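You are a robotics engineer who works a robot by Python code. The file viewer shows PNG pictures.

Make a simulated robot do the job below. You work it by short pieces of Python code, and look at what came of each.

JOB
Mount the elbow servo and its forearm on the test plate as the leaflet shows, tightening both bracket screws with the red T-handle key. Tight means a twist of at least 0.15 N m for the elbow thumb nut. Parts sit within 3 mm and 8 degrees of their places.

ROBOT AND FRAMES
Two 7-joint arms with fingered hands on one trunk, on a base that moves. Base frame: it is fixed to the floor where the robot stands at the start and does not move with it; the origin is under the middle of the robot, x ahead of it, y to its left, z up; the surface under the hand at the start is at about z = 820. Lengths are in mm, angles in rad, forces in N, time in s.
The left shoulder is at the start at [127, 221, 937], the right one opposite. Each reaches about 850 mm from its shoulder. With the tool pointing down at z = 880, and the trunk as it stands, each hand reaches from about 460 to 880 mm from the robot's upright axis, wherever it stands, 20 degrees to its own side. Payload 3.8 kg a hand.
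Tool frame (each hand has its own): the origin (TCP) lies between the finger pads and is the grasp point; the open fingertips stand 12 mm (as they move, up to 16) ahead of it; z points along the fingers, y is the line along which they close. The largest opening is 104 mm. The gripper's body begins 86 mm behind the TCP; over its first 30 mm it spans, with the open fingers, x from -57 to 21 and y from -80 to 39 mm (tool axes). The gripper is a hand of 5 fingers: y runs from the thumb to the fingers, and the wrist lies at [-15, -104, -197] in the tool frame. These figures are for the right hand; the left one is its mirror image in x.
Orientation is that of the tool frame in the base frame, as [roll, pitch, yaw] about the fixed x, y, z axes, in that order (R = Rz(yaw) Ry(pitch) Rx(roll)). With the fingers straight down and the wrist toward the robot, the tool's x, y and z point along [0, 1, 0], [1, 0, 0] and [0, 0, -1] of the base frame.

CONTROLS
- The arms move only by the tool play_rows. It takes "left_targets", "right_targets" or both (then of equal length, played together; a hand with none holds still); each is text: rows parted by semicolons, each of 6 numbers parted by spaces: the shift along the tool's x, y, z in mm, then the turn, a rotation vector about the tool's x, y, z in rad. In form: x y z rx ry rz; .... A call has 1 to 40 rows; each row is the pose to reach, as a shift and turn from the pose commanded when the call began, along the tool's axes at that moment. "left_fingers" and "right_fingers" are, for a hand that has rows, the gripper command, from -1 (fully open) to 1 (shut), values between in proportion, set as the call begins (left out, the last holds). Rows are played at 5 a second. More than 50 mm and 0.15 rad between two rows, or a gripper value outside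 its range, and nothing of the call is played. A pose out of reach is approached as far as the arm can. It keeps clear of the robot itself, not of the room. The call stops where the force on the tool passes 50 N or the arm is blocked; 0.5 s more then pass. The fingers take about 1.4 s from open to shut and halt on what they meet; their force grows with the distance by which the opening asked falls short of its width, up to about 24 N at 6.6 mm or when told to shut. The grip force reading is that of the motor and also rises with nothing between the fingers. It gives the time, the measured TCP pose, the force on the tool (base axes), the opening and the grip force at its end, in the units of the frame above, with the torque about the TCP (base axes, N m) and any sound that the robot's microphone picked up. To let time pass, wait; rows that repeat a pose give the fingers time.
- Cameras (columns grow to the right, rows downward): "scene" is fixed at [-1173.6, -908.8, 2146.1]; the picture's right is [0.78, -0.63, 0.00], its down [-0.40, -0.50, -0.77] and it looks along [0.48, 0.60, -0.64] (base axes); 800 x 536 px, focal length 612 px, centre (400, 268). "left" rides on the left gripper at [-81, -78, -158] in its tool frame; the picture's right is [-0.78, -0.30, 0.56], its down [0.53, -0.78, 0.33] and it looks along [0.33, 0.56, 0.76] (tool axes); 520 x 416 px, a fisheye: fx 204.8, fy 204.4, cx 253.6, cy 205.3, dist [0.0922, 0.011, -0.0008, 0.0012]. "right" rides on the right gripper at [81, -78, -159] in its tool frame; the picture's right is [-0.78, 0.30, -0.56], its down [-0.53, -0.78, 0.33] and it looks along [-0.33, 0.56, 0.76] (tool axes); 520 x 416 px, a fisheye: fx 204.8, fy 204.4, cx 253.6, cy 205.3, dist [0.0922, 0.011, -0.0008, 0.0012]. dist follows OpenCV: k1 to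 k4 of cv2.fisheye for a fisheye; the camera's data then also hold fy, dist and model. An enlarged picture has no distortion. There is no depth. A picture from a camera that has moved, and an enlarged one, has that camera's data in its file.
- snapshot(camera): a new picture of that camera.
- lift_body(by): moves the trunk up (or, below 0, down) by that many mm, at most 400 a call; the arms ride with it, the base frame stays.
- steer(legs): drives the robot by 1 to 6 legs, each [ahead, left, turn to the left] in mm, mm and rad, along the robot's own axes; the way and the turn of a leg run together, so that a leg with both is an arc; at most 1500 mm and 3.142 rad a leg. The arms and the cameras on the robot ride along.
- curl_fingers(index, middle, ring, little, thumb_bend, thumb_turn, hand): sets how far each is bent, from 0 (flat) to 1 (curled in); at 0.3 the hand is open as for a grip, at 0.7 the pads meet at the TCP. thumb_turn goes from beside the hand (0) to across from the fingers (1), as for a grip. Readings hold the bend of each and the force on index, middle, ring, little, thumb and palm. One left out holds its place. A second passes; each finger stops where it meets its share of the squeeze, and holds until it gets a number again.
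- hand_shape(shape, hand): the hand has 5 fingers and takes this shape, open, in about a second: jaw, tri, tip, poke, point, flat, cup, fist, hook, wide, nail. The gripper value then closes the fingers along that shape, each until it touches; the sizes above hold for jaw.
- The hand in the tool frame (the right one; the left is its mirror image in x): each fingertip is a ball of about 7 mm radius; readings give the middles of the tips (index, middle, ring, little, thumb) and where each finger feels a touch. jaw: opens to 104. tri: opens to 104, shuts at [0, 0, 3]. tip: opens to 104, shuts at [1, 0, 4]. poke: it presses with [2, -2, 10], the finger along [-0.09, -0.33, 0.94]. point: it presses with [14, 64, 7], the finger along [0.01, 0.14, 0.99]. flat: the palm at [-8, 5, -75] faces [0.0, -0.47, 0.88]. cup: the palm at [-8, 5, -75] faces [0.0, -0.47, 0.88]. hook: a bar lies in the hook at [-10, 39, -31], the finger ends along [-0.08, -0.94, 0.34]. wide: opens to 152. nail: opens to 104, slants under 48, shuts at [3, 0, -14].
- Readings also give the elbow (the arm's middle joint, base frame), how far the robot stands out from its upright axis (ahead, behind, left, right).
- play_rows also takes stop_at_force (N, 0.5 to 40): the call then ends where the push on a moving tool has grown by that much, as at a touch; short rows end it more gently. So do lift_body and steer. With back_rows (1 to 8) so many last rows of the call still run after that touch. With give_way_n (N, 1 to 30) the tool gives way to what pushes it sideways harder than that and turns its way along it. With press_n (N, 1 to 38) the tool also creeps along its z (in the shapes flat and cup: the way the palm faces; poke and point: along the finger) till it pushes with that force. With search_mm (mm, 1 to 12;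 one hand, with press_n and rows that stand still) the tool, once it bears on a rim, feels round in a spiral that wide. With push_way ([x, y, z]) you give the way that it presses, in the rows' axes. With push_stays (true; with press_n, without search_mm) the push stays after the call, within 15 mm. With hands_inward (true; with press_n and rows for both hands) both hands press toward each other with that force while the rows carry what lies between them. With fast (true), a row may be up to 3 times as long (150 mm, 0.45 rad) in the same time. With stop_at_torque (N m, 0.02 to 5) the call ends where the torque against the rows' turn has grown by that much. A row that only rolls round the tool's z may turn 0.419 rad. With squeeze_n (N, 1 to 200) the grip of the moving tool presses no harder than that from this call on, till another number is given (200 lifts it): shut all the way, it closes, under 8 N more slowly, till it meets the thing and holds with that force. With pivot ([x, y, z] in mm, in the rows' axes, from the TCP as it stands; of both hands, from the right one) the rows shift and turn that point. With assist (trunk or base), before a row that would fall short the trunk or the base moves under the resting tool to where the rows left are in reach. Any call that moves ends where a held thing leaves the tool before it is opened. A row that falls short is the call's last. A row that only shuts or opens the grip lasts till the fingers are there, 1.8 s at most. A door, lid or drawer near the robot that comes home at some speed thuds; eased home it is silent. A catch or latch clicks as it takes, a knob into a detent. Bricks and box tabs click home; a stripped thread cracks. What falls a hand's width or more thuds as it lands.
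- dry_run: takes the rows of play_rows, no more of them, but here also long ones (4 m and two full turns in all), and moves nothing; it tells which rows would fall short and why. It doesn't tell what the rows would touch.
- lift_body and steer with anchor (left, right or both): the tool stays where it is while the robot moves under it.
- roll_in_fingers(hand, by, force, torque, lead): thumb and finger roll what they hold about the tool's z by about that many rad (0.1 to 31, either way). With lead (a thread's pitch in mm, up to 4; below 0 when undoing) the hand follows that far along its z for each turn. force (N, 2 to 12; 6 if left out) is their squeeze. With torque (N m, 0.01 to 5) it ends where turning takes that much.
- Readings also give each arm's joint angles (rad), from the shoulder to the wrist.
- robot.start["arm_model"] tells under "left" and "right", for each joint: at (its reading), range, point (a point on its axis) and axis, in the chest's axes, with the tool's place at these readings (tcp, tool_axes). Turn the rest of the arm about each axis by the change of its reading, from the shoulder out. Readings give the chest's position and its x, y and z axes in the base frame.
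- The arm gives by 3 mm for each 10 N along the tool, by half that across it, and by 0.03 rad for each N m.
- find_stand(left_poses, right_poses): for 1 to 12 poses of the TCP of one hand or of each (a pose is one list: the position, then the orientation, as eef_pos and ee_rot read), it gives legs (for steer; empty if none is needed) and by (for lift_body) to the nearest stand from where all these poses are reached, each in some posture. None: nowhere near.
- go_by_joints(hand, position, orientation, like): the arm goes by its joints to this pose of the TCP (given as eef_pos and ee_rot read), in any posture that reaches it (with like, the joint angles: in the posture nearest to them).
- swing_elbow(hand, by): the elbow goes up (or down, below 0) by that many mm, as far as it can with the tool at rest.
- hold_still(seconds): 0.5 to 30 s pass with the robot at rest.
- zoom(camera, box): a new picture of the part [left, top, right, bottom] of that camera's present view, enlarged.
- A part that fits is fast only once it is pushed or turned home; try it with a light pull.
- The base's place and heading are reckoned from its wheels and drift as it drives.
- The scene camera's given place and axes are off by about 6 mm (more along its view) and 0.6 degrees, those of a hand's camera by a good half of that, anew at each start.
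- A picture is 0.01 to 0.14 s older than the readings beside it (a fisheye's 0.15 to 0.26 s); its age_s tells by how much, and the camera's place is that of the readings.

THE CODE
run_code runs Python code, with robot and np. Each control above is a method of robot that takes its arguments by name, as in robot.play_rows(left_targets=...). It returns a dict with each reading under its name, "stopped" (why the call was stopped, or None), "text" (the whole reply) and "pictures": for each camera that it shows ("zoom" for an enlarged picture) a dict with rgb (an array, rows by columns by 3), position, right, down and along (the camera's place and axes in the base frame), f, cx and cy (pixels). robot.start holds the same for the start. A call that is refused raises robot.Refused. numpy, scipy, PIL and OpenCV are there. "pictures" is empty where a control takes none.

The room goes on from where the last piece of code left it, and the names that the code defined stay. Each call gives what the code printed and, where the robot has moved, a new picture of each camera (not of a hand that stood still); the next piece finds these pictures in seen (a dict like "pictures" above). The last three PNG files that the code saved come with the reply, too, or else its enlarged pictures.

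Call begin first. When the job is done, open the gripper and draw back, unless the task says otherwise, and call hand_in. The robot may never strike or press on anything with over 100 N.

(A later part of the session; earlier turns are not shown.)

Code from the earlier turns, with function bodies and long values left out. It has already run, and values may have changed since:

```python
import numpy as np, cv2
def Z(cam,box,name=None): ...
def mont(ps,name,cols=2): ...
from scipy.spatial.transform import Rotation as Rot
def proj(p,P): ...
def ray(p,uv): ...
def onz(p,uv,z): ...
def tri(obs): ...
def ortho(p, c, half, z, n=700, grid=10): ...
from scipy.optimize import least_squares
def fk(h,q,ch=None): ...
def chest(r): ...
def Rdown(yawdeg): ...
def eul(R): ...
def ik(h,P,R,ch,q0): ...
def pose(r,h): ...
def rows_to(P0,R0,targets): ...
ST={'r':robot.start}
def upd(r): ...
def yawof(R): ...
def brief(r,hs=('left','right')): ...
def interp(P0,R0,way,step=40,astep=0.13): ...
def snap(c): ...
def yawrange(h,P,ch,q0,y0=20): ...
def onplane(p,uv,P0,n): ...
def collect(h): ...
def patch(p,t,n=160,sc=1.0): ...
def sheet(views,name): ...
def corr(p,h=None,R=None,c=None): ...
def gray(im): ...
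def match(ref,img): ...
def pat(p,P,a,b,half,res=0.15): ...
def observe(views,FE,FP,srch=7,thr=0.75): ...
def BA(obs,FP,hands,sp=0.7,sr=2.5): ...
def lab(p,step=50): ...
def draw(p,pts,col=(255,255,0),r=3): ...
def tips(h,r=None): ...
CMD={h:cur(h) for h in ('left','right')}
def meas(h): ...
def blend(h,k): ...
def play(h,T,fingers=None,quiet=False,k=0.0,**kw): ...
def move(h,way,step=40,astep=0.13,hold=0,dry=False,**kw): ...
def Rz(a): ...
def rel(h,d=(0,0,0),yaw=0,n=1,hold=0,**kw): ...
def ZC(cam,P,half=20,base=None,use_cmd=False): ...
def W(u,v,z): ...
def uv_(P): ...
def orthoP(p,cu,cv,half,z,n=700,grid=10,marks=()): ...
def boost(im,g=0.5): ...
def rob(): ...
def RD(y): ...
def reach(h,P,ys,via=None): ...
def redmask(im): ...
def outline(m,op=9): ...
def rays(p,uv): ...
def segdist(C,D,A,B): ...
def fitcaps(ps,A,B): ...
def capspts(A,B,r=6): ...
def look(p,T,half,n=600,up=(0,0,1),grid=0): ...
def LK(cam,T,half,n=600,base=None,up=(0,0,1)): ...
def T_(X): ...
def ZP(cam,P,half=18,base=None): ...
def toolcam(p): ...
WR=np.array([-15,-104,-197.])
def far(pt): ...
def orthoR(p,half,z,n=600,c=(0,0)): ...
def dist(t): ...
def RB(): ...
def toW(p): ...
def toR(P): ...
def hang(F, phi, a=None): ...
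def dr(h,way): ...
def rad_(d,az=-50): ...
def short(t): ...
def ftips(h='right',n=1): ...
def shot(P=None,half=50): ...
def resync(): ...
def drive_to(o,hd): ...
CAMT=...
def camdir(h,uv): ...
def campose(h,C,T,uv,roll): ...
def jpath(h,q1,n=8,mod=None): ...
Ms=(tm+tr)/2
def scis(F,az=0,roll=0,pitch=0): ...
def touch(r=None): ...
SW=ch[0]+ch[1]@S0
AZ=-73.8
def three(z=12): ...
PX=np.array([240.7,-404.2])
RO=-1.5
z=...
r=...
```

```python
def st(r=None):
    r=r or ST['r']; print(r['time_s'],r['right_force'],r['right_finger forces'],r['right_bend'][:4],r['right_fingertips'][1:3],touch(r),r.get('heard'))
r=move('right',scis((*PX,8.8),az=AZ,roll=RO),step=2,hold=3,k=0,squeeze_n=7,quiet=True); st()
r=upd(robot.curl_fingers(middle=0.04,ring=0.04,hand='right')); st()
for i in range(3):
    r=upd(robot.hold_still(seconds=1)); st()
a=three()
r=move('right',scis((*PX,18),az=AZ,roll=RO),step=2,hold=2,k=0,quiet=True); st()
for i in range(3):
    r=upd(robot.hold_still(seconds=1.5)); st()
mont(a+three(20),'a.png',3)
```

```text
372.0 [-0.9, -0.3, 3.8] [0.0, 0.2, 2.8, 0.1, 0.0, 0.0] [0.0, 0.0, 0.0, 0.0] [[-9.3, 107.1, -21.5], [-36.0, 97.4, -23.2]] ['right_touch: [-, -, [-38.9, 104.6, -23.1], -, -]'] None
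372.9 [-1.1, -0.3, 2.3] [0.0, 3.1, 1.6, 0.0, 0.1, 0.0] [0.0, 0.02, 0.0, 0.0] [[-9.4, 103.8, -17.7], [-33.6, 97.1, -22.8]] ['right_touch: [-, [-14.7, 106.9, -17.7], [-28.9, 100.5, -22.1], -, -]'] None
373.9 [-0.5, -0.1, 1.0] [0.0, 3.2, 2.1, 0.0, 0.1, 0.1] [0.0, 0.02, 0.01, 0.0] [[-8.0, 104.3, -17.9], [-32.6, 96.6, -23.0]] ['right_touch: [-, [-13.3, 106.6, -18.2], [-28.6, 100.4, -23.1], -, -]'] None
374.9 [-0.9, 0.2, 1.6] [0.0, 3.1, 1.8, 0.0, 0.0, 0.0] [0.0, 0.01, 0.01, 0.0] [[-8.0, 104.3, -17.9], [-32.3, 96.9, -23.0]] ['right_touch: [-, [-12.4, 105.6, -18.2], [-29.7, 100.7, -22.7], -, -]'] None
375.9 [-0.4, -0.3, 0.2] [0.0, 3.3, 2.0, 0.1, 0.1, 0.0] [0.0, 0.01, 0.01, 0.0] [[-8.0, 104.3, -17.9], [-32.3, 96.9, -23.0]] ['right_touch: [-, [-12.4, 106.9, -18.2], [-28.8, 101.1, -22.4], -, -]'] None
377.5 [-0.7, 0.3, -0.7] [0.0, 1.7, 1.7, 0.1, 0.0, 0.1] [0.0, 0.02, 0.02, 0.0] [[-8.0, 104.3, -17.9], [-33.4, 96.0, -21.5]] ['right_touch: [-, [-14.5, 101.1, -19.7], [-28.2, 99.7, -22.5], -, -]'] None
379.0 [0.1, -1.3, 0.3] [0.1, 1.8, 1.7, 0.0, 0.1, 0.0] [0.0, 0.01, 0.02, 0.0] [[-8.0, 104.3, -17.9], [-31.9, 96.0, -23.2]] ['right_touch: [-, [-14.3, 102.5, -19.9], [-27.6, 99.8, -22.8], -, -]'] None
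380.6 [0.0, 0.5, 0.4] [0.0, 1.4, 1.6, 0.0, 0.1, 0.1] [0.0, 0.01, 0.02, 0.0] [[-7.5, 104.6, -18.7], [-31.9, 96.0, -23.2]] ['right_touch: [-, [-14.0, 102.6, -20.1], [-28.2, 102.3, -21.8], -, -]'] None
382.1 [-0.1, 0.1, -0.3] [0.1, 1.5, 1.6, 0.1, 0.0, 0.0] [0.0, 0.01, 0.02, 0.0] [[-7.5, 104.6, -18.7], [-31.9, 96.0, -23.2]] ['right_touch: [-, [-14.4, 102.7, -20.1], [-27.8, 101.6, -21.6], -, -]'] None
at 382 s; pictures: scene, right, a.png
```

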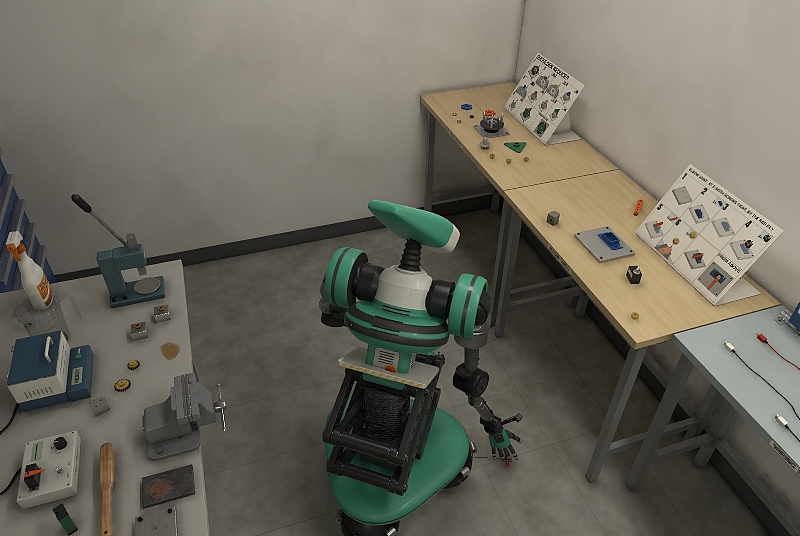

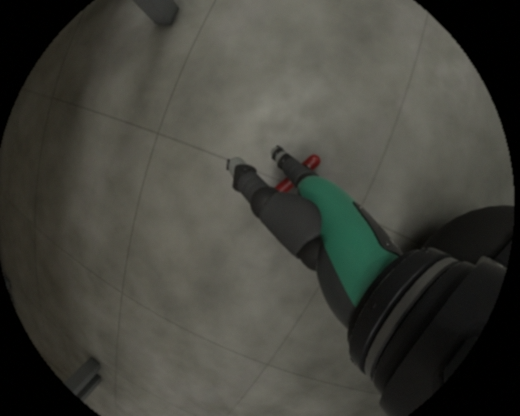

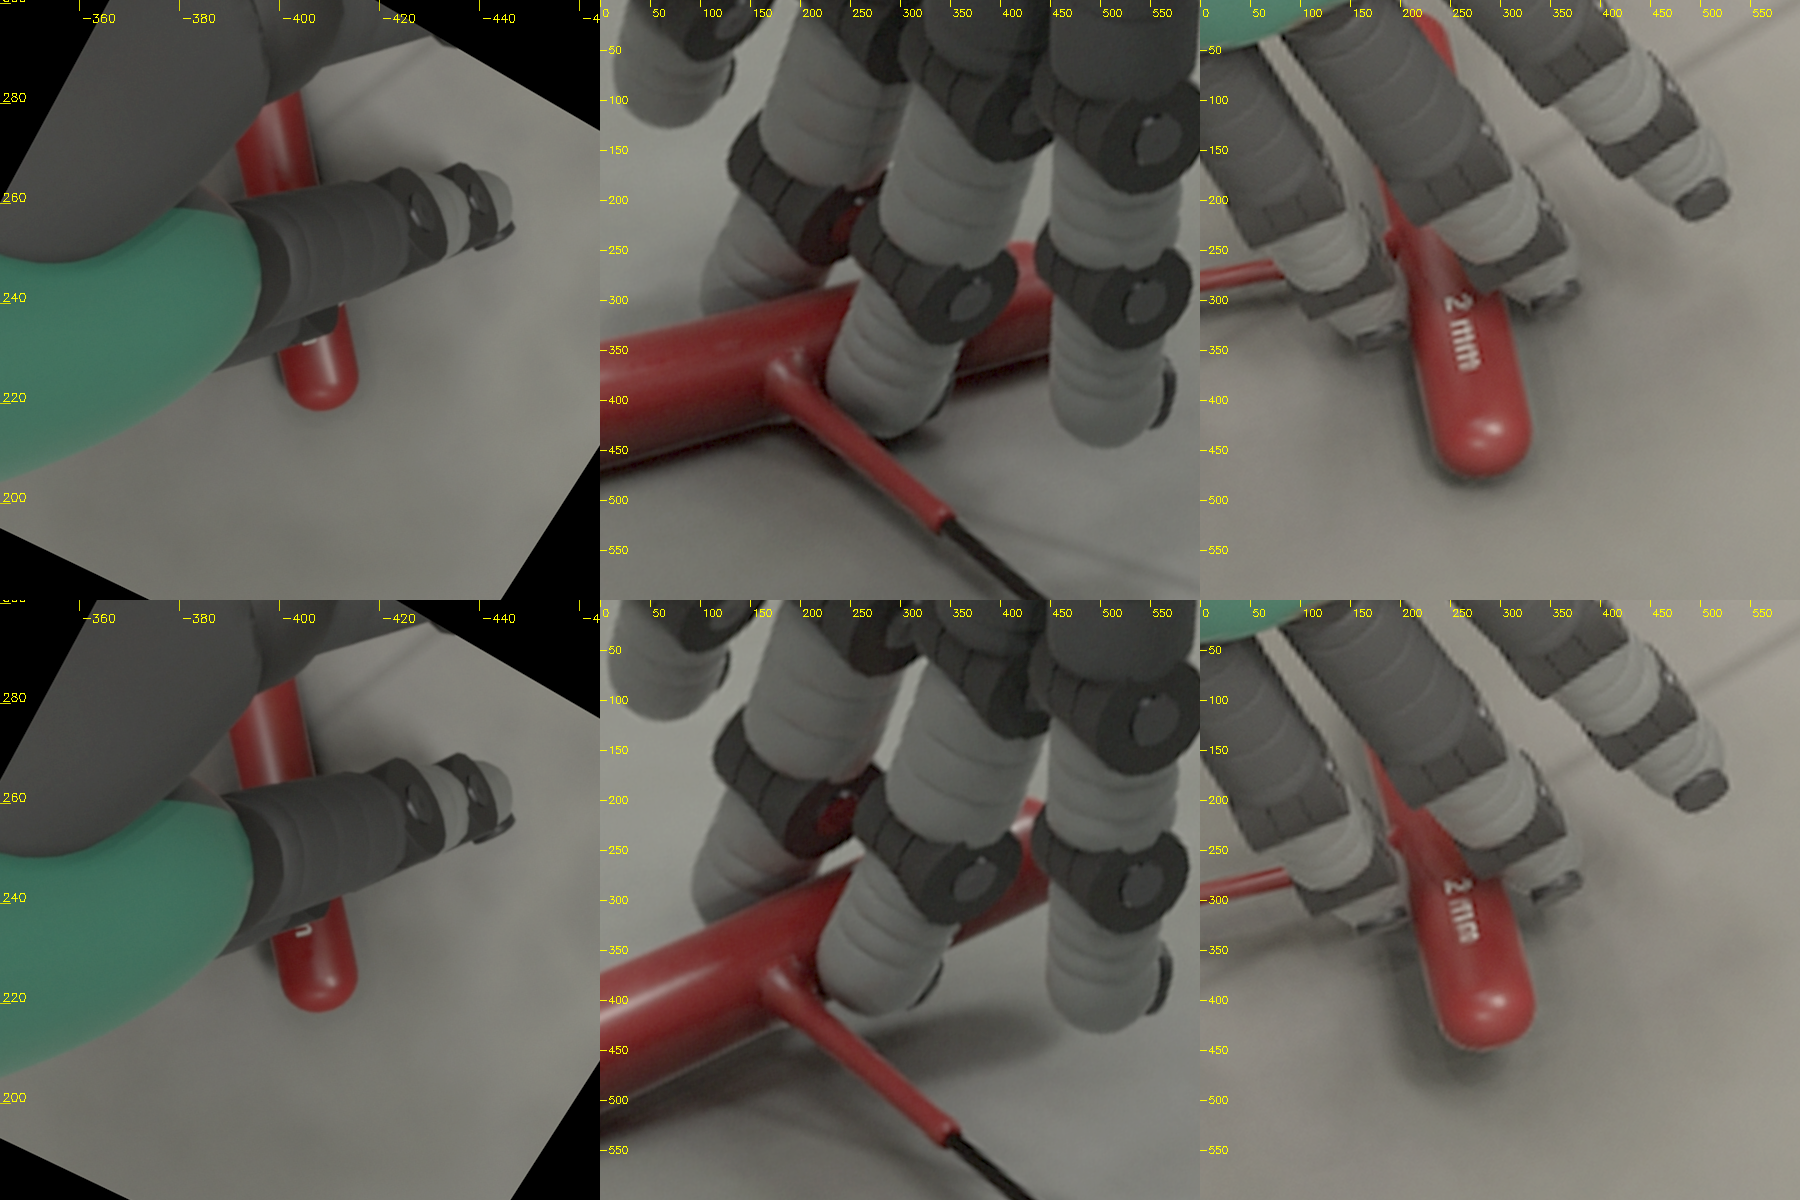

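```python
r=move('right',scis((*PX,8.0),az=AZ,roll=RO+0.7),step=2,hold=3,k=0,squeeze_n=16,quiet=True); st()
r=upd(robot.curl_fingers(middle=0.04,ring=0.04,hand='right')); st()
for i in range(3):
    r=upd(robot.hold_still(seconds=1)); st()
a=three()
r=move('right',scis((*PX,20),az=AZ,roll=RO+0.7),step=2,hold=2,k=0,quiet=True); st()
ims=[]
for i in range(3):
    ims.append(boost(LK('left',toW((PX[0],PX[1]+40,20)),90),.6))
    r=upd(robot.hold_still(seconds=2)); st()
mont(a+three(20)+ims,'a.png',3)
```

```text
383.9 [0.0, -0.9, 0.3] [0.1, 1.0, 0.5, 0.0, 0.1, 0.0] [0.0, 0.0, 0.02, 0.0] [[-7.5, 104.6, -18.7], [-33.0, 94.2, -23.9]] ['right_touch: [-, [-13.9, 101.8, -20.6], [-29.5, 97.7, -20.1], -, -]'] None
385.2 [0.4, -0.9, 1.9] [0.0, 4.2, 5.0, 0.0, 0.1, 0.0] [0.0, 0.0, 0.04, 0.0] [[-10.6, 107.6, -20.0], [-32.4, 92.3, -19.6]] ['right_touch: [-, [-14.9, 103.8, -23.2], [-29.5, 97.8, -18.4], -, -]'] None
386.2 [0.2, 0.2, 1.1] [0.0, 2.8, 2.9, 0.1, 0.0, 0.0] [0.0, 0.0, 0.08, 0.0] [[-7.8, 106.4, -18.3], [-29.7, 88.0, -14.6]] ['right_touch: [-, [-12.8, 102.0, -17.3], [-25.8, 94.5, -13.3], -, -]'] None
387.2 [-0.7, -1.2, 2.1] [0.0, 6.3, 4.5, 0.0, 0.0, 0.1] [0.0, 0.01, 0.07, 0.0] [[-10.6, 106.0, -18.8], [-32.1, 89.8, -14.5]] ['right_touch: [-, [-15.0, 106.5, -18.2], [-29.3, 96.0, -15.1], -, -]'] None
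388.3 [-1.0, -2.2, 1.8] [0.0, 6.2, 4.9, 0.0, 0.1, 0.0] [0.0, 0.02, 0.08, 0.0] [[-11.8, 103.3, -17.4], [-32.1, 89.8, -14.5]] ['right_touch: [-, [-15.0, 103.6, -17.7], [-29.1, 94.9, -14.9], -, -]'] None
390.1 [0.0, -0.4, -0.2] [0.0, 5.2, 5.6, 0.1, 0.1, 0.0] [0.0, 0.02, 0.08, 0.0] [[-12.3, 103.0, -15.3], [-33.3, 86.5, -11.7]] ['right_touch: [-, [-15.6, 100.1, -16.3], [-30.4, 93.1, -12.0], -, -]'] None
392.4 [-0.1, -0.5, -0.4] [0.0, 4.3, 4.5, 0.1, 0.0, 0.0] [0.0, 0.02, 0.08, 0.0] [[-12.5, 102.0, -15.2], [-33.1, 86.3, -12.1]] ['right_touch: [-, [-16.7, 99.2, -15.4], [-29.6, 93.6, -12.1], -, -]'] None
394.4 [0.6, -0.1, -0.8] [0.0, 4.4, 4.4, 0.1, 0.1, 0.1] [0.0, 0.02, 0.08, 0.0] [[-12.2, 103.0, -14.5], [-33.1, 86.3, -12.1]] ['right_touch: [-, [-15.8, 98.7, -16.2], [-29.5, 94.2, -11.7], -, -]'] None
396.4 [0.0, 0.6, 0.4] [0.0, 4.0, 4.2, 0.0, 0.0, 0.0] [0.0, 0.01, 0.08, 0.0] [[-12.2, 103.0, -14.5], [-33.1, 86.3, -12.1]] ['right_touch: [-, [-16.4, 98.7, -16.4], [-29.9, 94.6, -11.7], -, -]'] None
at 397 s; pictures: scene, a.png
```

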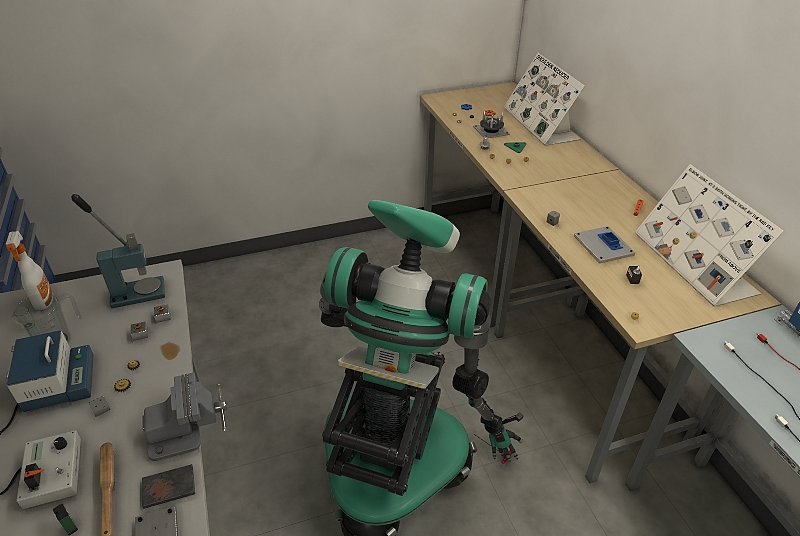

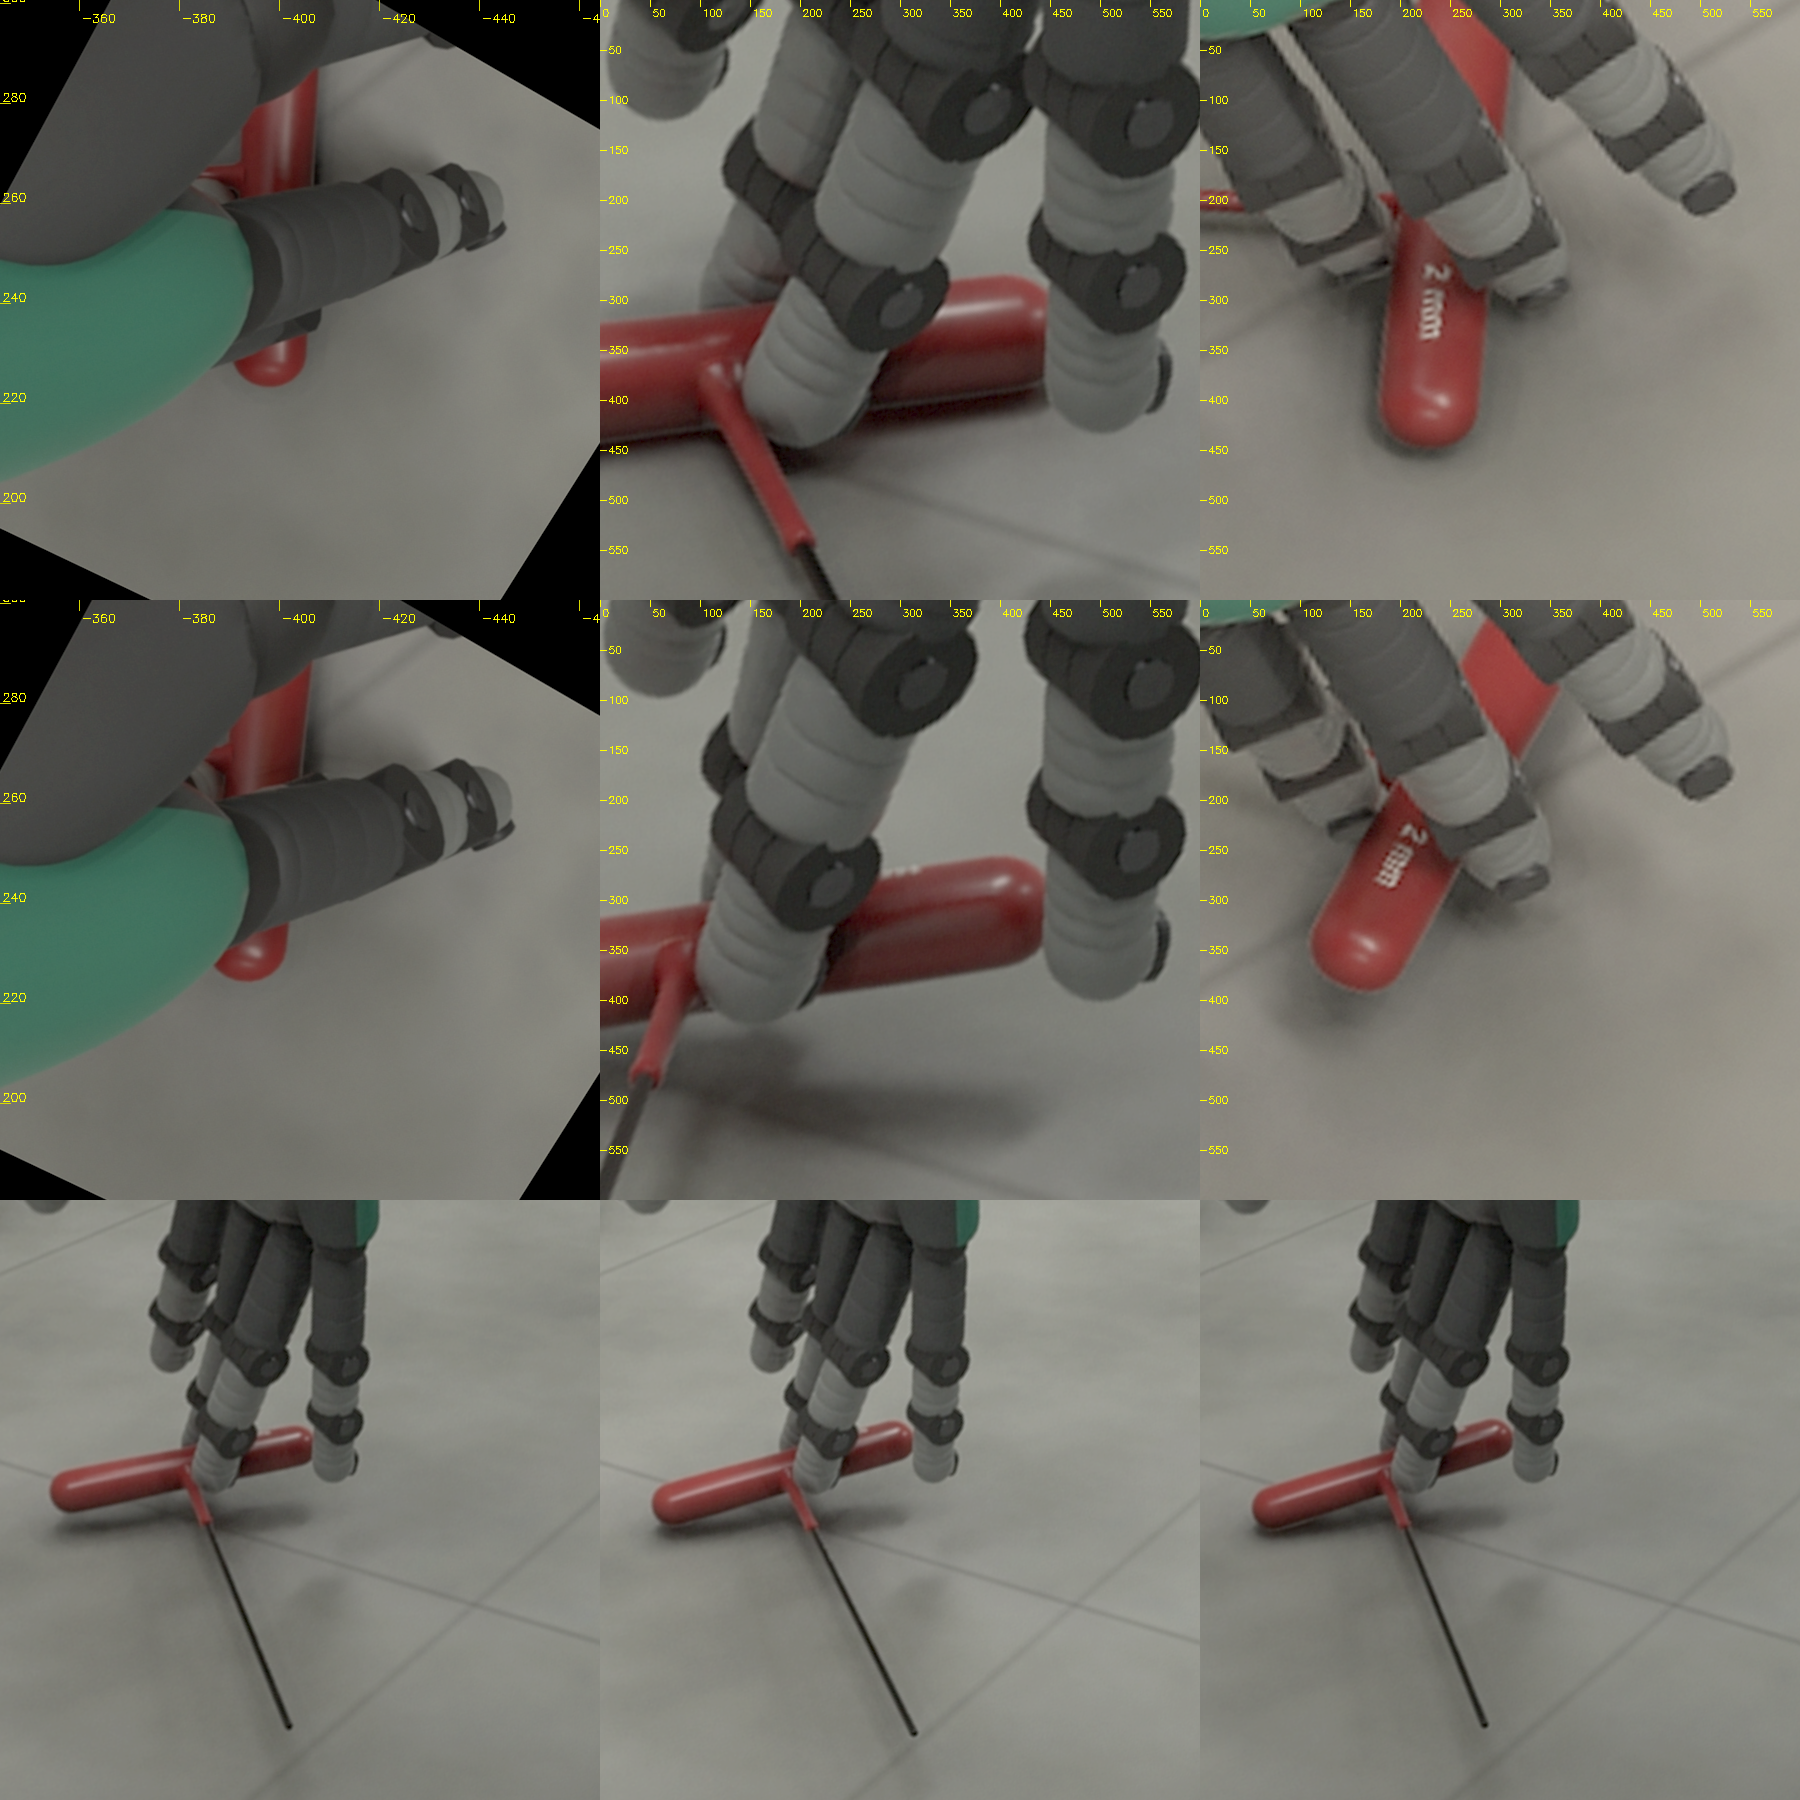

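```python
ims=[];ims2=[]
for i in range(4):
    T=toW((PX[0]+10,PX[1]+40,25))
    ims.append(boost(LK('left',T,100,450),.6)); ims2.append(boost(LK('scene',T,100,450),.6))
    r=upd(robot.hold_still(seconds=2)); st()
mont(ims+ims2,'a.png',4)
```

```text
399.3 [0.1, -0.7, -0.4] [0.0, 3.3, 3.3, 0.1, 0.0, 0.0] [0.0, 0.02, 0.08, 0.0] [[-13.4, 102.6, -15.2], [-33.1, 86.3, -12.1]] ['right_touch: [-, [-17.2, 98.8, -14.9], [-31.2, 94.8, -11.6], -, -]'] None
401.3 [0.0, 0.1, 0.0] [0.1, 3.5, 3.4, 0.0, 0.1, 0.0] [0.0, 0.02, 0.08, 0.0] [[-11.7, 102.7, -15.2], [-33.1, 86.3, -12.1]] ['right_touch: [-, [-17.3, 99.2, -15.1], [-31.5, 93.5, -11.9], -, -]'] None
403.3 [0.2, -0.3, 0.3] [0.0, 3.2, 3.4, 0.0, 0.1, 0.0] [0.0, 0.01, 0.08, 0.0] [[-13.2, 103.0, -15.2], [-33.1, 86.3, -12.1]] ['right_touch: [-, [-16.9, 99.2, -16.4], [-31.4, 93.7, -11.9], -, -]'] None
405.3 [0.1, -1.2, -1.0] [0.1, 3.4, 3.4, 0.0, 0.0, 0.1] [0.0, 0.01, 0.08, 0.0] [[-11.9, 103.1, -14.7], [-33.1, 86.3, -12.1]] ['right_touch: [-, [-17.8, 99.6, -17.1], [-31.4, 93.6, -11.9], -, -]'] None
at 405 s; pictures: scene, a.png
```

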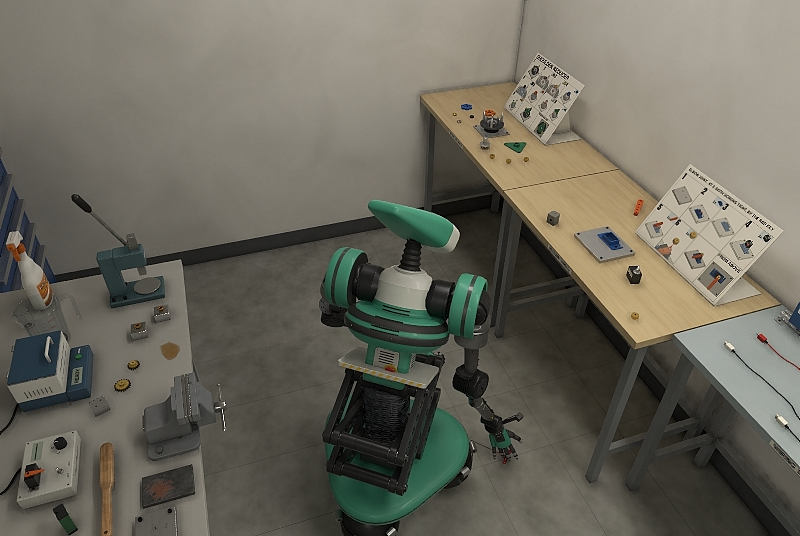

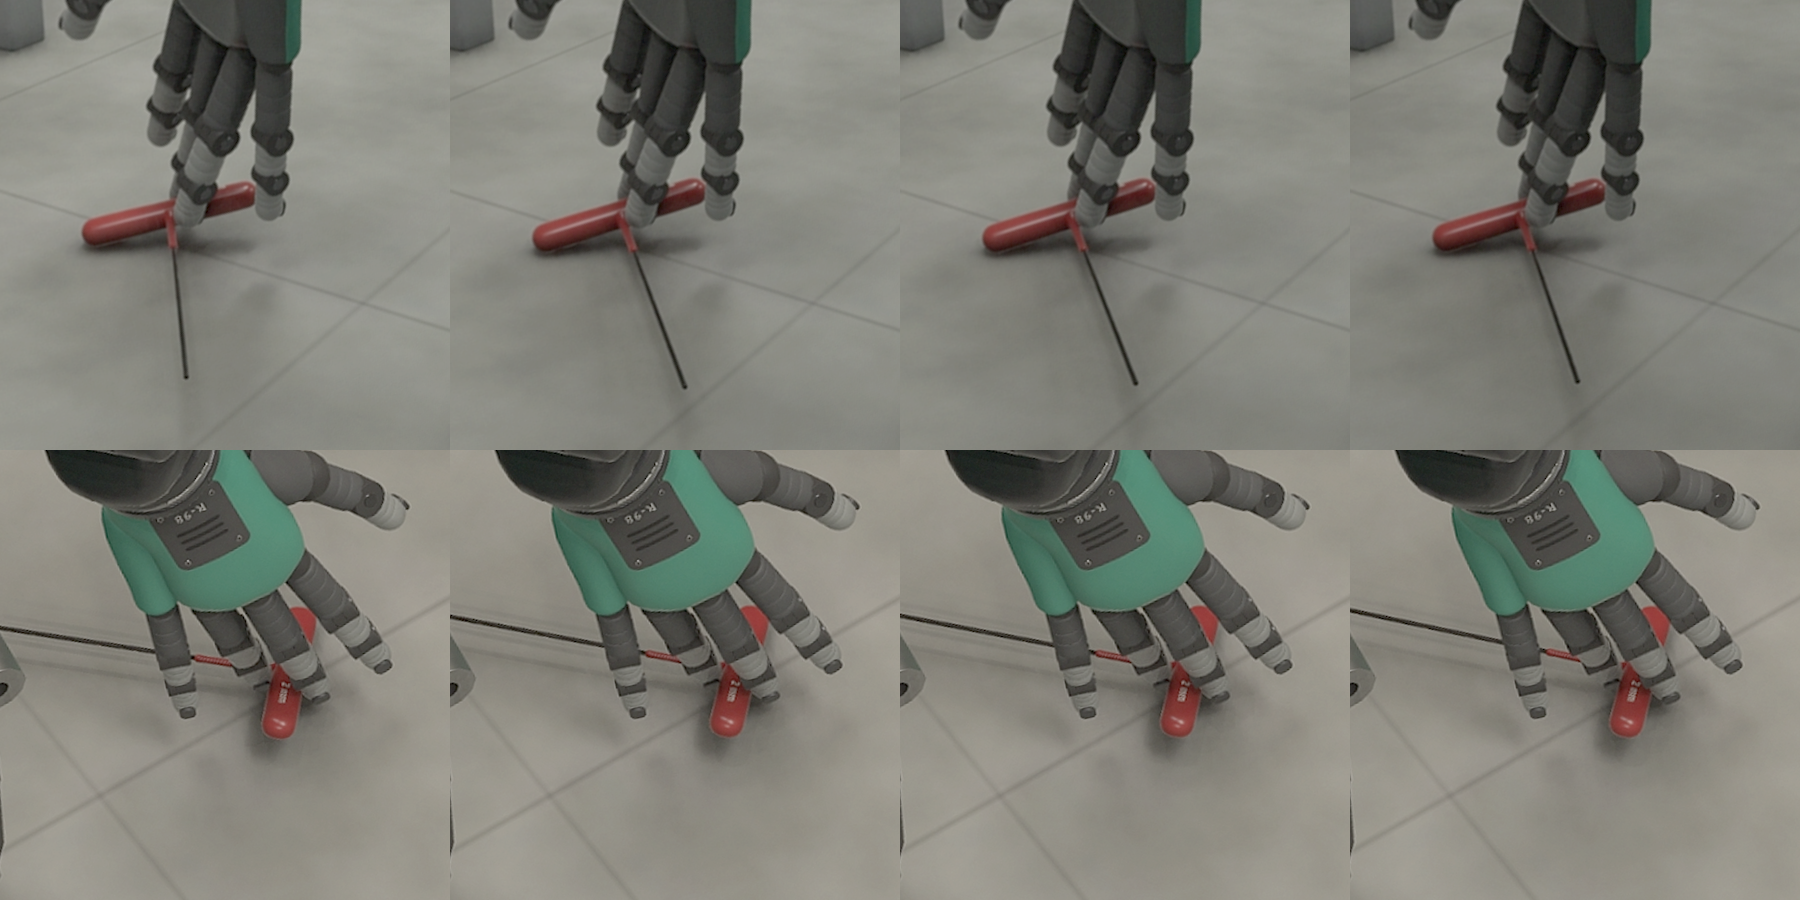

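```python
ims=[];ims2=[]
for z in (35,50,65,75):
    r=move('right',scis((*(PX+np.array([0.2,-0.2])*(z-20)),z),az=AZ,roll=RO+0.7),step=5,hold=1,k=0,quiet=True); st()
    r=upd(robot.hold_still(seconds=2)); st()
    T=toW((PX[0]+10,PX[1]+40,40))
    ims.append(boost(LK('left',T,100,450),.6)); ims2.append(boost(LK('scene',T,100,450),.6))
    if max(r['right_finger forces'])<0.5: break
mont(ims+ims2,'a.png',len(ims))
```

```text
406.6 [-0.6, -0.4, 1.1] [0.1, 3.4, 3.5, 0.0, 0.1, 0.0] [0.0, 0.01, 0.08, 0.0] [[-11.9, 103.1, -14.7], [-33.1, 86.3, -12.1]] ['right_touch: [-, [-16.9, 98.9, -16.0], [-30.6, 94.5, -12.0], -, -]'] None
408.6 [-0.3, -1.0, 0.1] [0.0, 3.2, 3.3, 0.0, 0.0, 0.0] [0.0, 0.02, 0.08, 0.0] [[-12.8, 103.0, -15.3], [-33.1, 86.3, -12.1]] ['right_touch: [-, [-17.0, 99.5, -16.0], [-31.4, 94.5, -12.0], -, -]'] None
409.7 [0.2, -1.0, 0.1] [0.1, 3.3, 3.4, 0.0, 0.0, 0.1] [0.0, 0.02, 0.08, 0.0] [[-12.8, 103.0, -15.3], [-33.1, 86.3, -12.1]] ['right_touch: [-, [-16.6, 99.2, -16.2], [-31.2, 94.4, -11.6], -, -]'] None
411.7 [-0.2, 0.4, -0.5] [0.0, 3.7, 3.5, 0.0, 0.0, 0.0] [0.0, 0.02, 0.08, 0.0] [[-12.8, 103.0, -15.3], [-33.1, 86.3, -12.1]] ['right_touch: [-, [-17.1, 99.6, -16.2], [-31.0, 94.2, -12.2], -, -]'] None
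413.2 [0.5, 0.0, -0.9] [0.0, 3.6, 3.6, 0.0, 0.0, 0.0] [0.0, 0.02, 0.08, 0.0] [[-12.8, 103.0, -15.3], [-33.1, 86.3, -12.1]] ['right_touch: [-, [-16.9, 99.1, -15.2], [-31.2, 94.1, -12.1], -, -]'] None
415.2 [-0.2, 1.4, -0.1] [0.0, 3.9, 4.0, 0.0, 0.0, 0.0] [0.0, 0.02, 0.08, 0.0] [[-12.8, 103.0, -15.3], [-33.1, 86.3, -12.1]] ['right_touch: [-, [-17.9, 99.2, -16.1], [-30.8, 93.7, -12.1], -, -]'] None
416.1 [-0.6, -0.7, 0.0] [0.0, 3.8, 4.0, 0.0, 0.1, 0.1] [0.0, 0.02, 0.08, 0.0] [[-12.8, 103.0, -15.3], [-33.1, 86.3, -12.1]] ['right_touch: [-, [-17.2, 99.0, -16.3], [-30.3, 93.7, -12.5], -, -]'] None
418.1 [-0.5, -0.3, -0.6] [0.0, 4.2, 4.1, 0.0, 0.0, 0.0] [0.0, 0.02, 0.08, 0.0] [[-12.8, 103.0, -15.3], [-33.1, 86.3, -12.1]] ['right_touch: [-, [-16.4, 98.8, -15.7], [-31.4, 94.1, -12.4], -, -]'] None
at 418 s; pictures: scene, right, a.png
```

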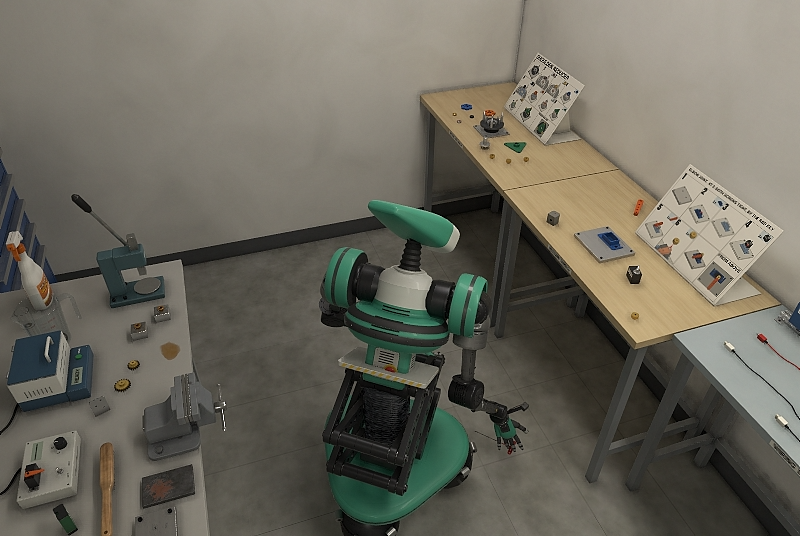

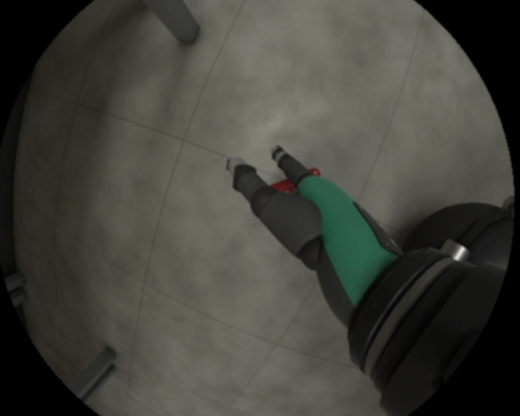

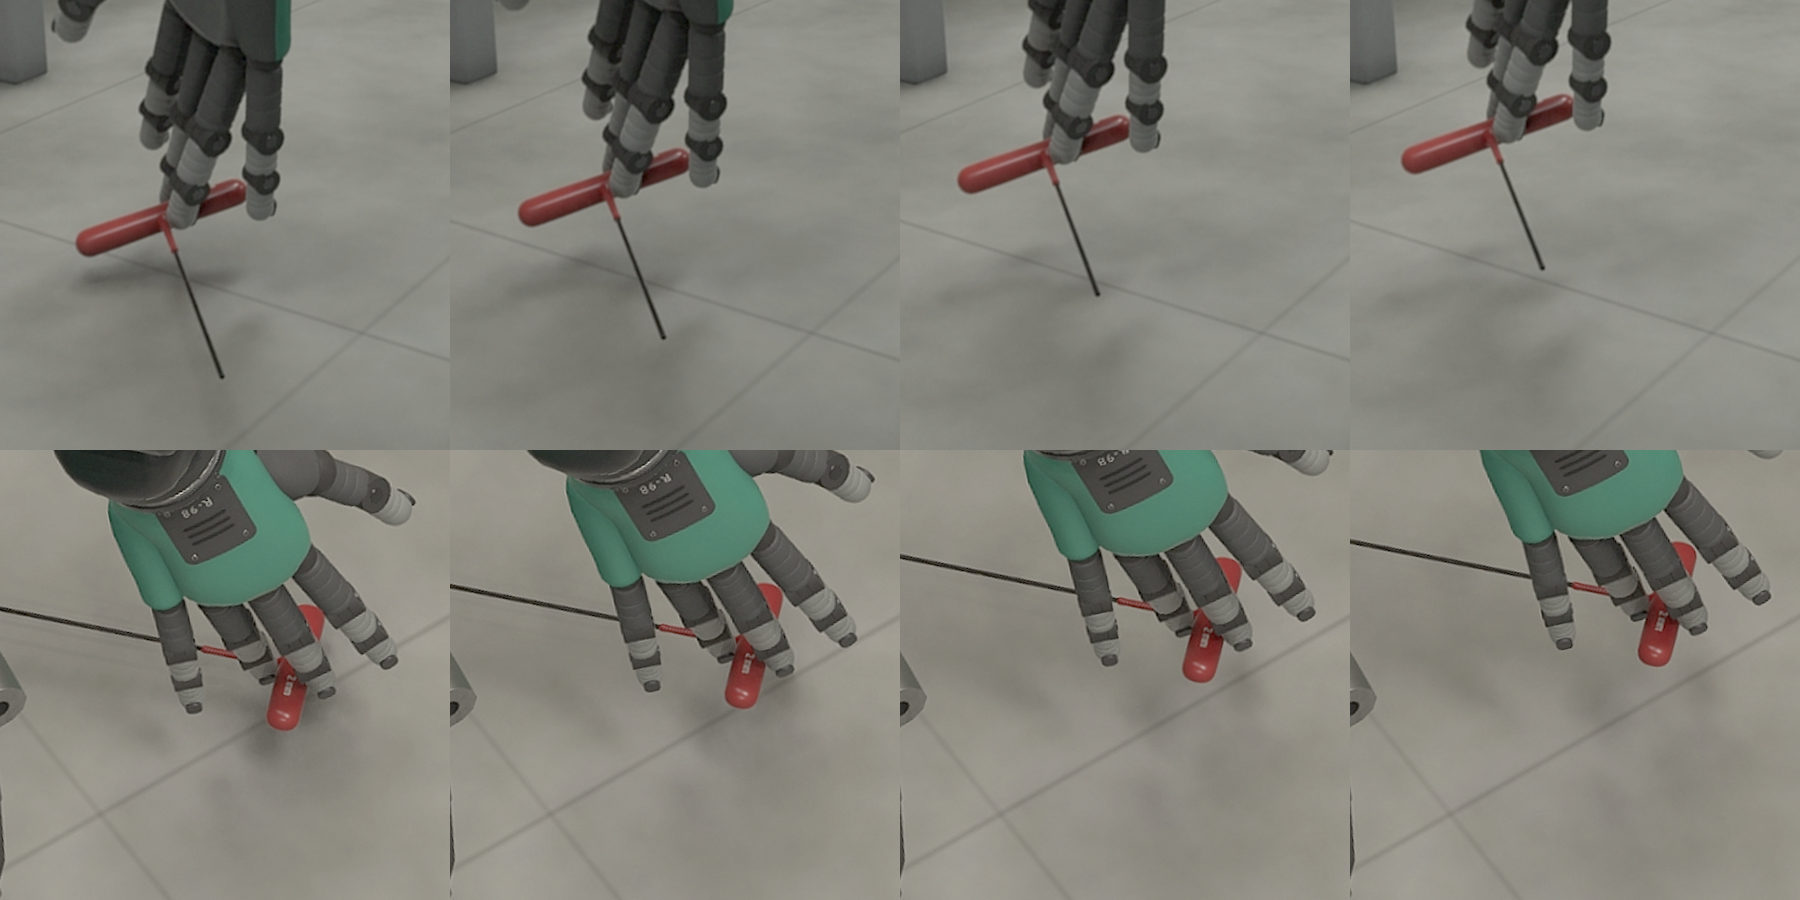

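```python
T=toW((PX[0]+20,PX[1]+40,70))
vl=LK('left',T,110,600); vs=LK('scene',T,110,600); vr=LK('right',toW((PX[0]+15,PX[1]-5,70)),60,600,up=tuple(RB()[1][:,0]))
mont([lab(boost(v,.6)) for v in (vl,vs,vr)],'a.png',3)
print([toR(t).round(1) for t in tips('right')], toR(W(-101,182,851)))
```

```text
[array([ 266. , -449.5,   92.7]), array([ 263.9, -422.8,   71.2]), array([ 268.3, -396.8,   73.9]), array([ 240.5, -366.9,   87.4]), array([ 304.1, -451.8,  151. ])] [ 780.7  -348.95  851.  ]
at 418 s; pictures: a.png
```

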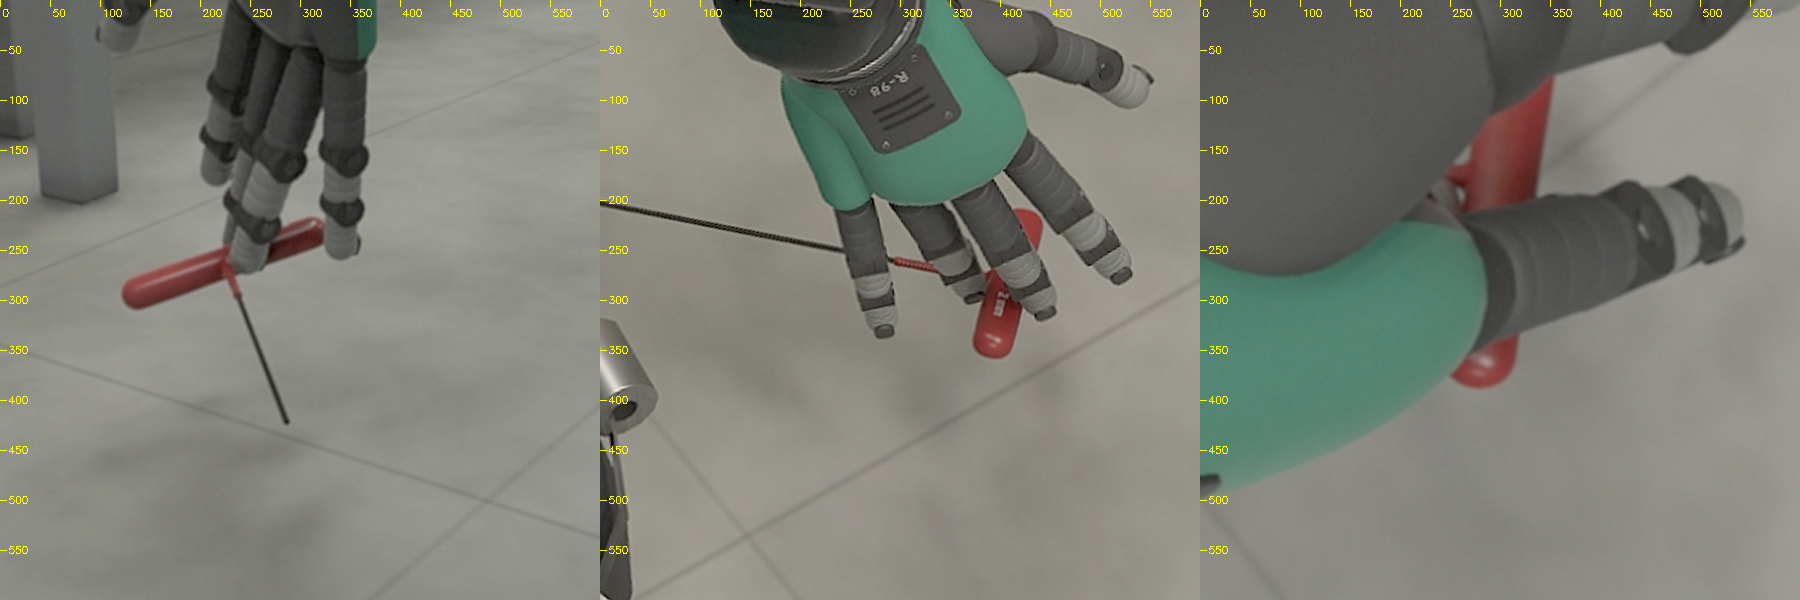

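```python
KM={'A':np.array([34.7,0,0]),'B':np.array([-34.7,0,0]),'S':np.array([0,0,43.]),'T':np.array([0,0,155.]),'C':np.zeros(3)}
def fitkey(views,P0,R0):
    # views: (picture, picks, sd of that camera's offset)
    def f(x):
        R=Rot.from_rotvec(x[3:6]).as_matrix()@R0; r=[]
        for j,(p,pk,sd) in enumerate(views):
            o=x[6+3*j:9+3*j]; r.append(o/sd*0.4)
            for k,uv in pk.items(): r.append(np.cross(P0+x[:3]+R@KM[k]-p['position']-o,ray(p,uv)))
        return np.concatenate(r)
    s=least_squares(f,np.zeros(6+3*len(views))); print('fit rms',np.sqrt(np.mean(s.fun**2)).round(2),s.x[6:].round(1))
    return P0+s.x[:3],Rot.from_rotvec(s.x[3:6]).as_matrix()@R0
o,Rb=RB()
R0=Rb@np.column_stack([[-1,0,0],np.cross([0,1,0],[-1,0,0]),[0,1,0]])
Pk,Rk=fitkey([(vl,{'B':(137,293),'A':(314,232),'S':(238,296),'T':(287,423)},3),(vs,{'A':(393,340),'B':(423,225),'S':(295,261)},20),(vr,{'A':(281,358)},1.5)],toW((278,-410,70)),R0)
print(toR(Pk),(Rb.T@Rk).round(2))
Pm,Rm=CMD['right']; KPt=Rm.T@(Pk-Pm); KRt=Rm.T@Rk; print(KPt,KRt)
def keypose(Pc,R):  # tool pose for the handle's middle at Pc with tool orientation R
    return Pc-R@KPt,R
# handshake orientation: shaft down, hand's long axis at azimuth a (robot frame)
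Lh=(Ms-WR); Lh-=KRt[:,2]*(KRt[:,2]@Lh); Lh/=np.linalg.norm(Lh); BH=np.column_stack([Lh,KRt[:,2],np.cross(Lh,KRt[:,2])])
def shake(a,pitch=0):
    l=np.array([1,0,0.]); z=np.array([0,0,-1.]); R=np.column_stack([l,z,np.cross(l,z)])@BH.T
    return RB()[1]@Rz(a)@Rot.from_euler('y',pitch,degrees=True).as_matrix()@R
print('wrist in key frame',KRt.T@(WR-KPt),'cam',KRt.T@(CAMT['right'][0]-KPt))
plan=[keypose(toW((330,-440,140)),Rm),keypose(toW((400,-450,230)),shake(-35,85)),keypose(toW((500,-400,330)),shake(-15,60)),keypose(toW((590,-330,500)),shake(-5,35)),
      keypose(toW((630,-230,700)),shake(10,10)),keypose(toW((650,-200,880)),shake(15,0)),keypose(toW((680,-220,1040)),shake(10,0)),keypose(toW((780,-349,1040)),shake(0,0))]
for P,R in plan:
    print('ctr',toR(P+R@KPt).round(),'tip',toR(P+R@(KPt+KRt@KM['T'])).round(),'wrist',toR(P+R@WR).round(),'u ctr/tip',uv_(P+R@KPt)[0].round(),uv_(P+R@(KPt+KRt@KM['T']))[0].round(),'%.0f'%np.linalg.norm(P+R@WR-SW))
print(dr('right',plan))
```

```text
fit rms 0.48 [ 3.2 -7.4 -0.8  3.4 -4.  11.9 -0.8  1.9  0.1]
[ 278.96 -408.09   73.21] [[-0.95  0.27  0.13]
 [ 0.11 -0.08  0.99]
 [ 0.28  0.96  0.05]]
[-21.4   89.05  -2.86] [[-0.32  0.5  -0.81]
 [ 0.24 -0.78 -0.58]
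 [-0.92 -0.38  0.13]]
wrist in key frame [129.85 226.83  81.79] cam [ 70.74 240.28  -5.73]
ctr [ 330. -440.  140.] tip [ 349. -286.  148.] wrist [ 279. -364.  398.] u ctr/tip -322.0 -427.0 507
ctr [ 400. -450.  230.] tip [ 274. -361.  216.] wrist [ 300. -411.  482.] u ctr/tip -269.0 -419.0 455
ctr [ 500. -400.  330.] tip [ 370. -365.  252.] wrist [ 299. -373.  514.] u ctr/tip -243.0 -353.0 411
ctr [ 590. -330.  500.] tip [ 501. -322.  373.] wrist [ 329. -333.  582.] u ctr/tip -238.0 -302.0 353
ctr [ 630. -230.  700.] tip [ 603. -235.  547.] wrist [ 368. -302.  665.] u ctr/tip -289.0 -303.0 305
ctr [ 650. -200.  880.] tip [ 650. -200.  725.] wrist [ 405. -292.  798.] u ctr/tip -299.0 -299.0 268
ctr [ 680. -220. 1040.] tip [ 680. -220.  885.] wrist [ 428. -290.  958.] u ctr/tip -264.0 -264.0 294
ctr [ 780. -349. 1040.] tip [ 780. -349.  885.] wrist [ 520. -375.  958.] u ctr/tip -101.0 -101.0 404
every row is in reach
at 418 s; pictures: scene
```

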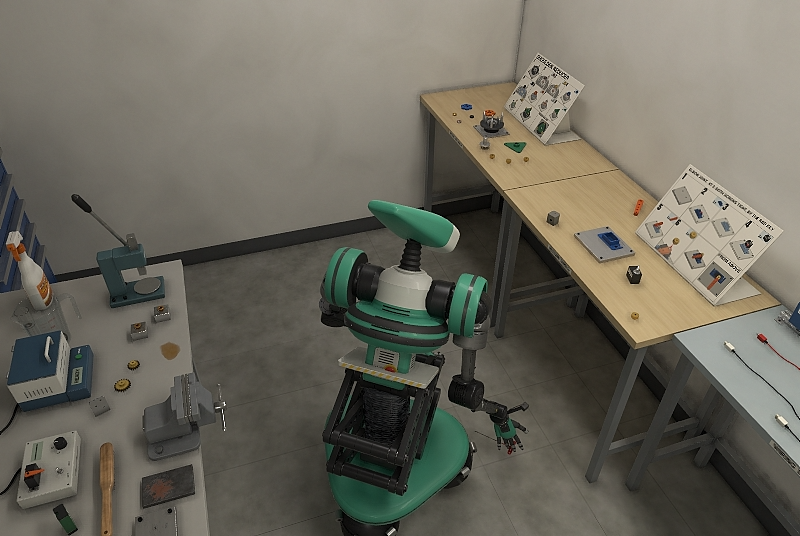

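```python
planA=[keypose(toW((330,-440,120)),Rm),keypose(toW((400,-450,170)),shake(-35,82)),keypose(toW((510,-390,230)),shake(-15,55)),keypose(toW((600,-310,320)),shake(0,28)),keypose(toW((630,-260,400)),shake(8,8))]
for P,R in planA:
    print('ctr',toR(P+R@KPt).round(),'tip',toR(P+R@(KPt+KRt@KM['T'])).round(),'wrist',toR(P+R@WR).round(),'u',uv_(P+R@KPt)[0].round(),'%.0f'%np.linalg.norm(P+R@WR-SW))
t=dr('right',planA+plan[4:]); print(t)
if 'every row' in t:
    r=move('right',planA,step=30,astep=0.1,k=0); st()
    r=upd(robot.hold_still(seconds=2)); st()
    Pm2,Rm2=CMD['right']; T=Pm2+Rm2@(KPt+KRt@np.array([0,0,50]))
    mont([boost(LK('left',T,130,600),.6),boost(LK('right',T,130,600),.6)],'a.png',2)
```

```text
ctr [ 330. -440.  120.] tip [ 349. -286.  128.] wrist [ 279. -364.  378.] u -322.0 526
ctr [ 400. -450.  170.] tip [ 274. -362.  148.] wrist [ 289. -404.  416.] u -269.0 506
ctr [ 510. -390.  230.] tip [ 387. -357.  141.] wrist [ 295. -359.  396.] u -244.0 511
ctr [ 600. -310.  320.] tip [ 527. -310.  183.] wrist [ 332. -336.  370.] u -247.0 541
ctr [ 630. -260.  400.] tip [ 609. -263.  247.] wrist [ 367. -323.  355.] u -266.0 564
every row is in reach
t424.8 right [198.9 220.7 373.2] yaw 0.3 z [0.123, 0.966, -0.226] F [0.3, -0.4, -0.8] T [0.02, 0.04, -0.01] w 52.9 g 4.2 ff [0.1, 4.1, 4.4, 0.1, 0.0, 0.0]
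   err [ 0.7  -0.59 -0.76] [-0.2 -2.2  2.5]
424.8 [0.3, -0.4, -0.8] [0.1, 4.1, 4.4, 0.1, 0.0, 0.0] [0.0, 0.02, 0.08, 0.0] [[-12.1, 100.9, -13.0], [-33.8, 86.6, -12.2]] ['right_touch: [-, [-16.7, 97.9, -15.3], [-30.8, 94.2, -12.0], -, -]'] None
426.8 [-0.2, 0.4, 0.4] [0.0, 4.5, 4.7, 0.1, 0.1, 0.0] [0.0, 0.01, 0.08, 0.0] [[-12.3, 103.1, -15.6], [-32.6, 85.8, -12.1]] ['right_touch: [-, [-17.2, 98.6, -15.9], [-30.4, 94.1, -11.8], -, -]'] None
at 427 s; pictures: scene, right, a.png
```

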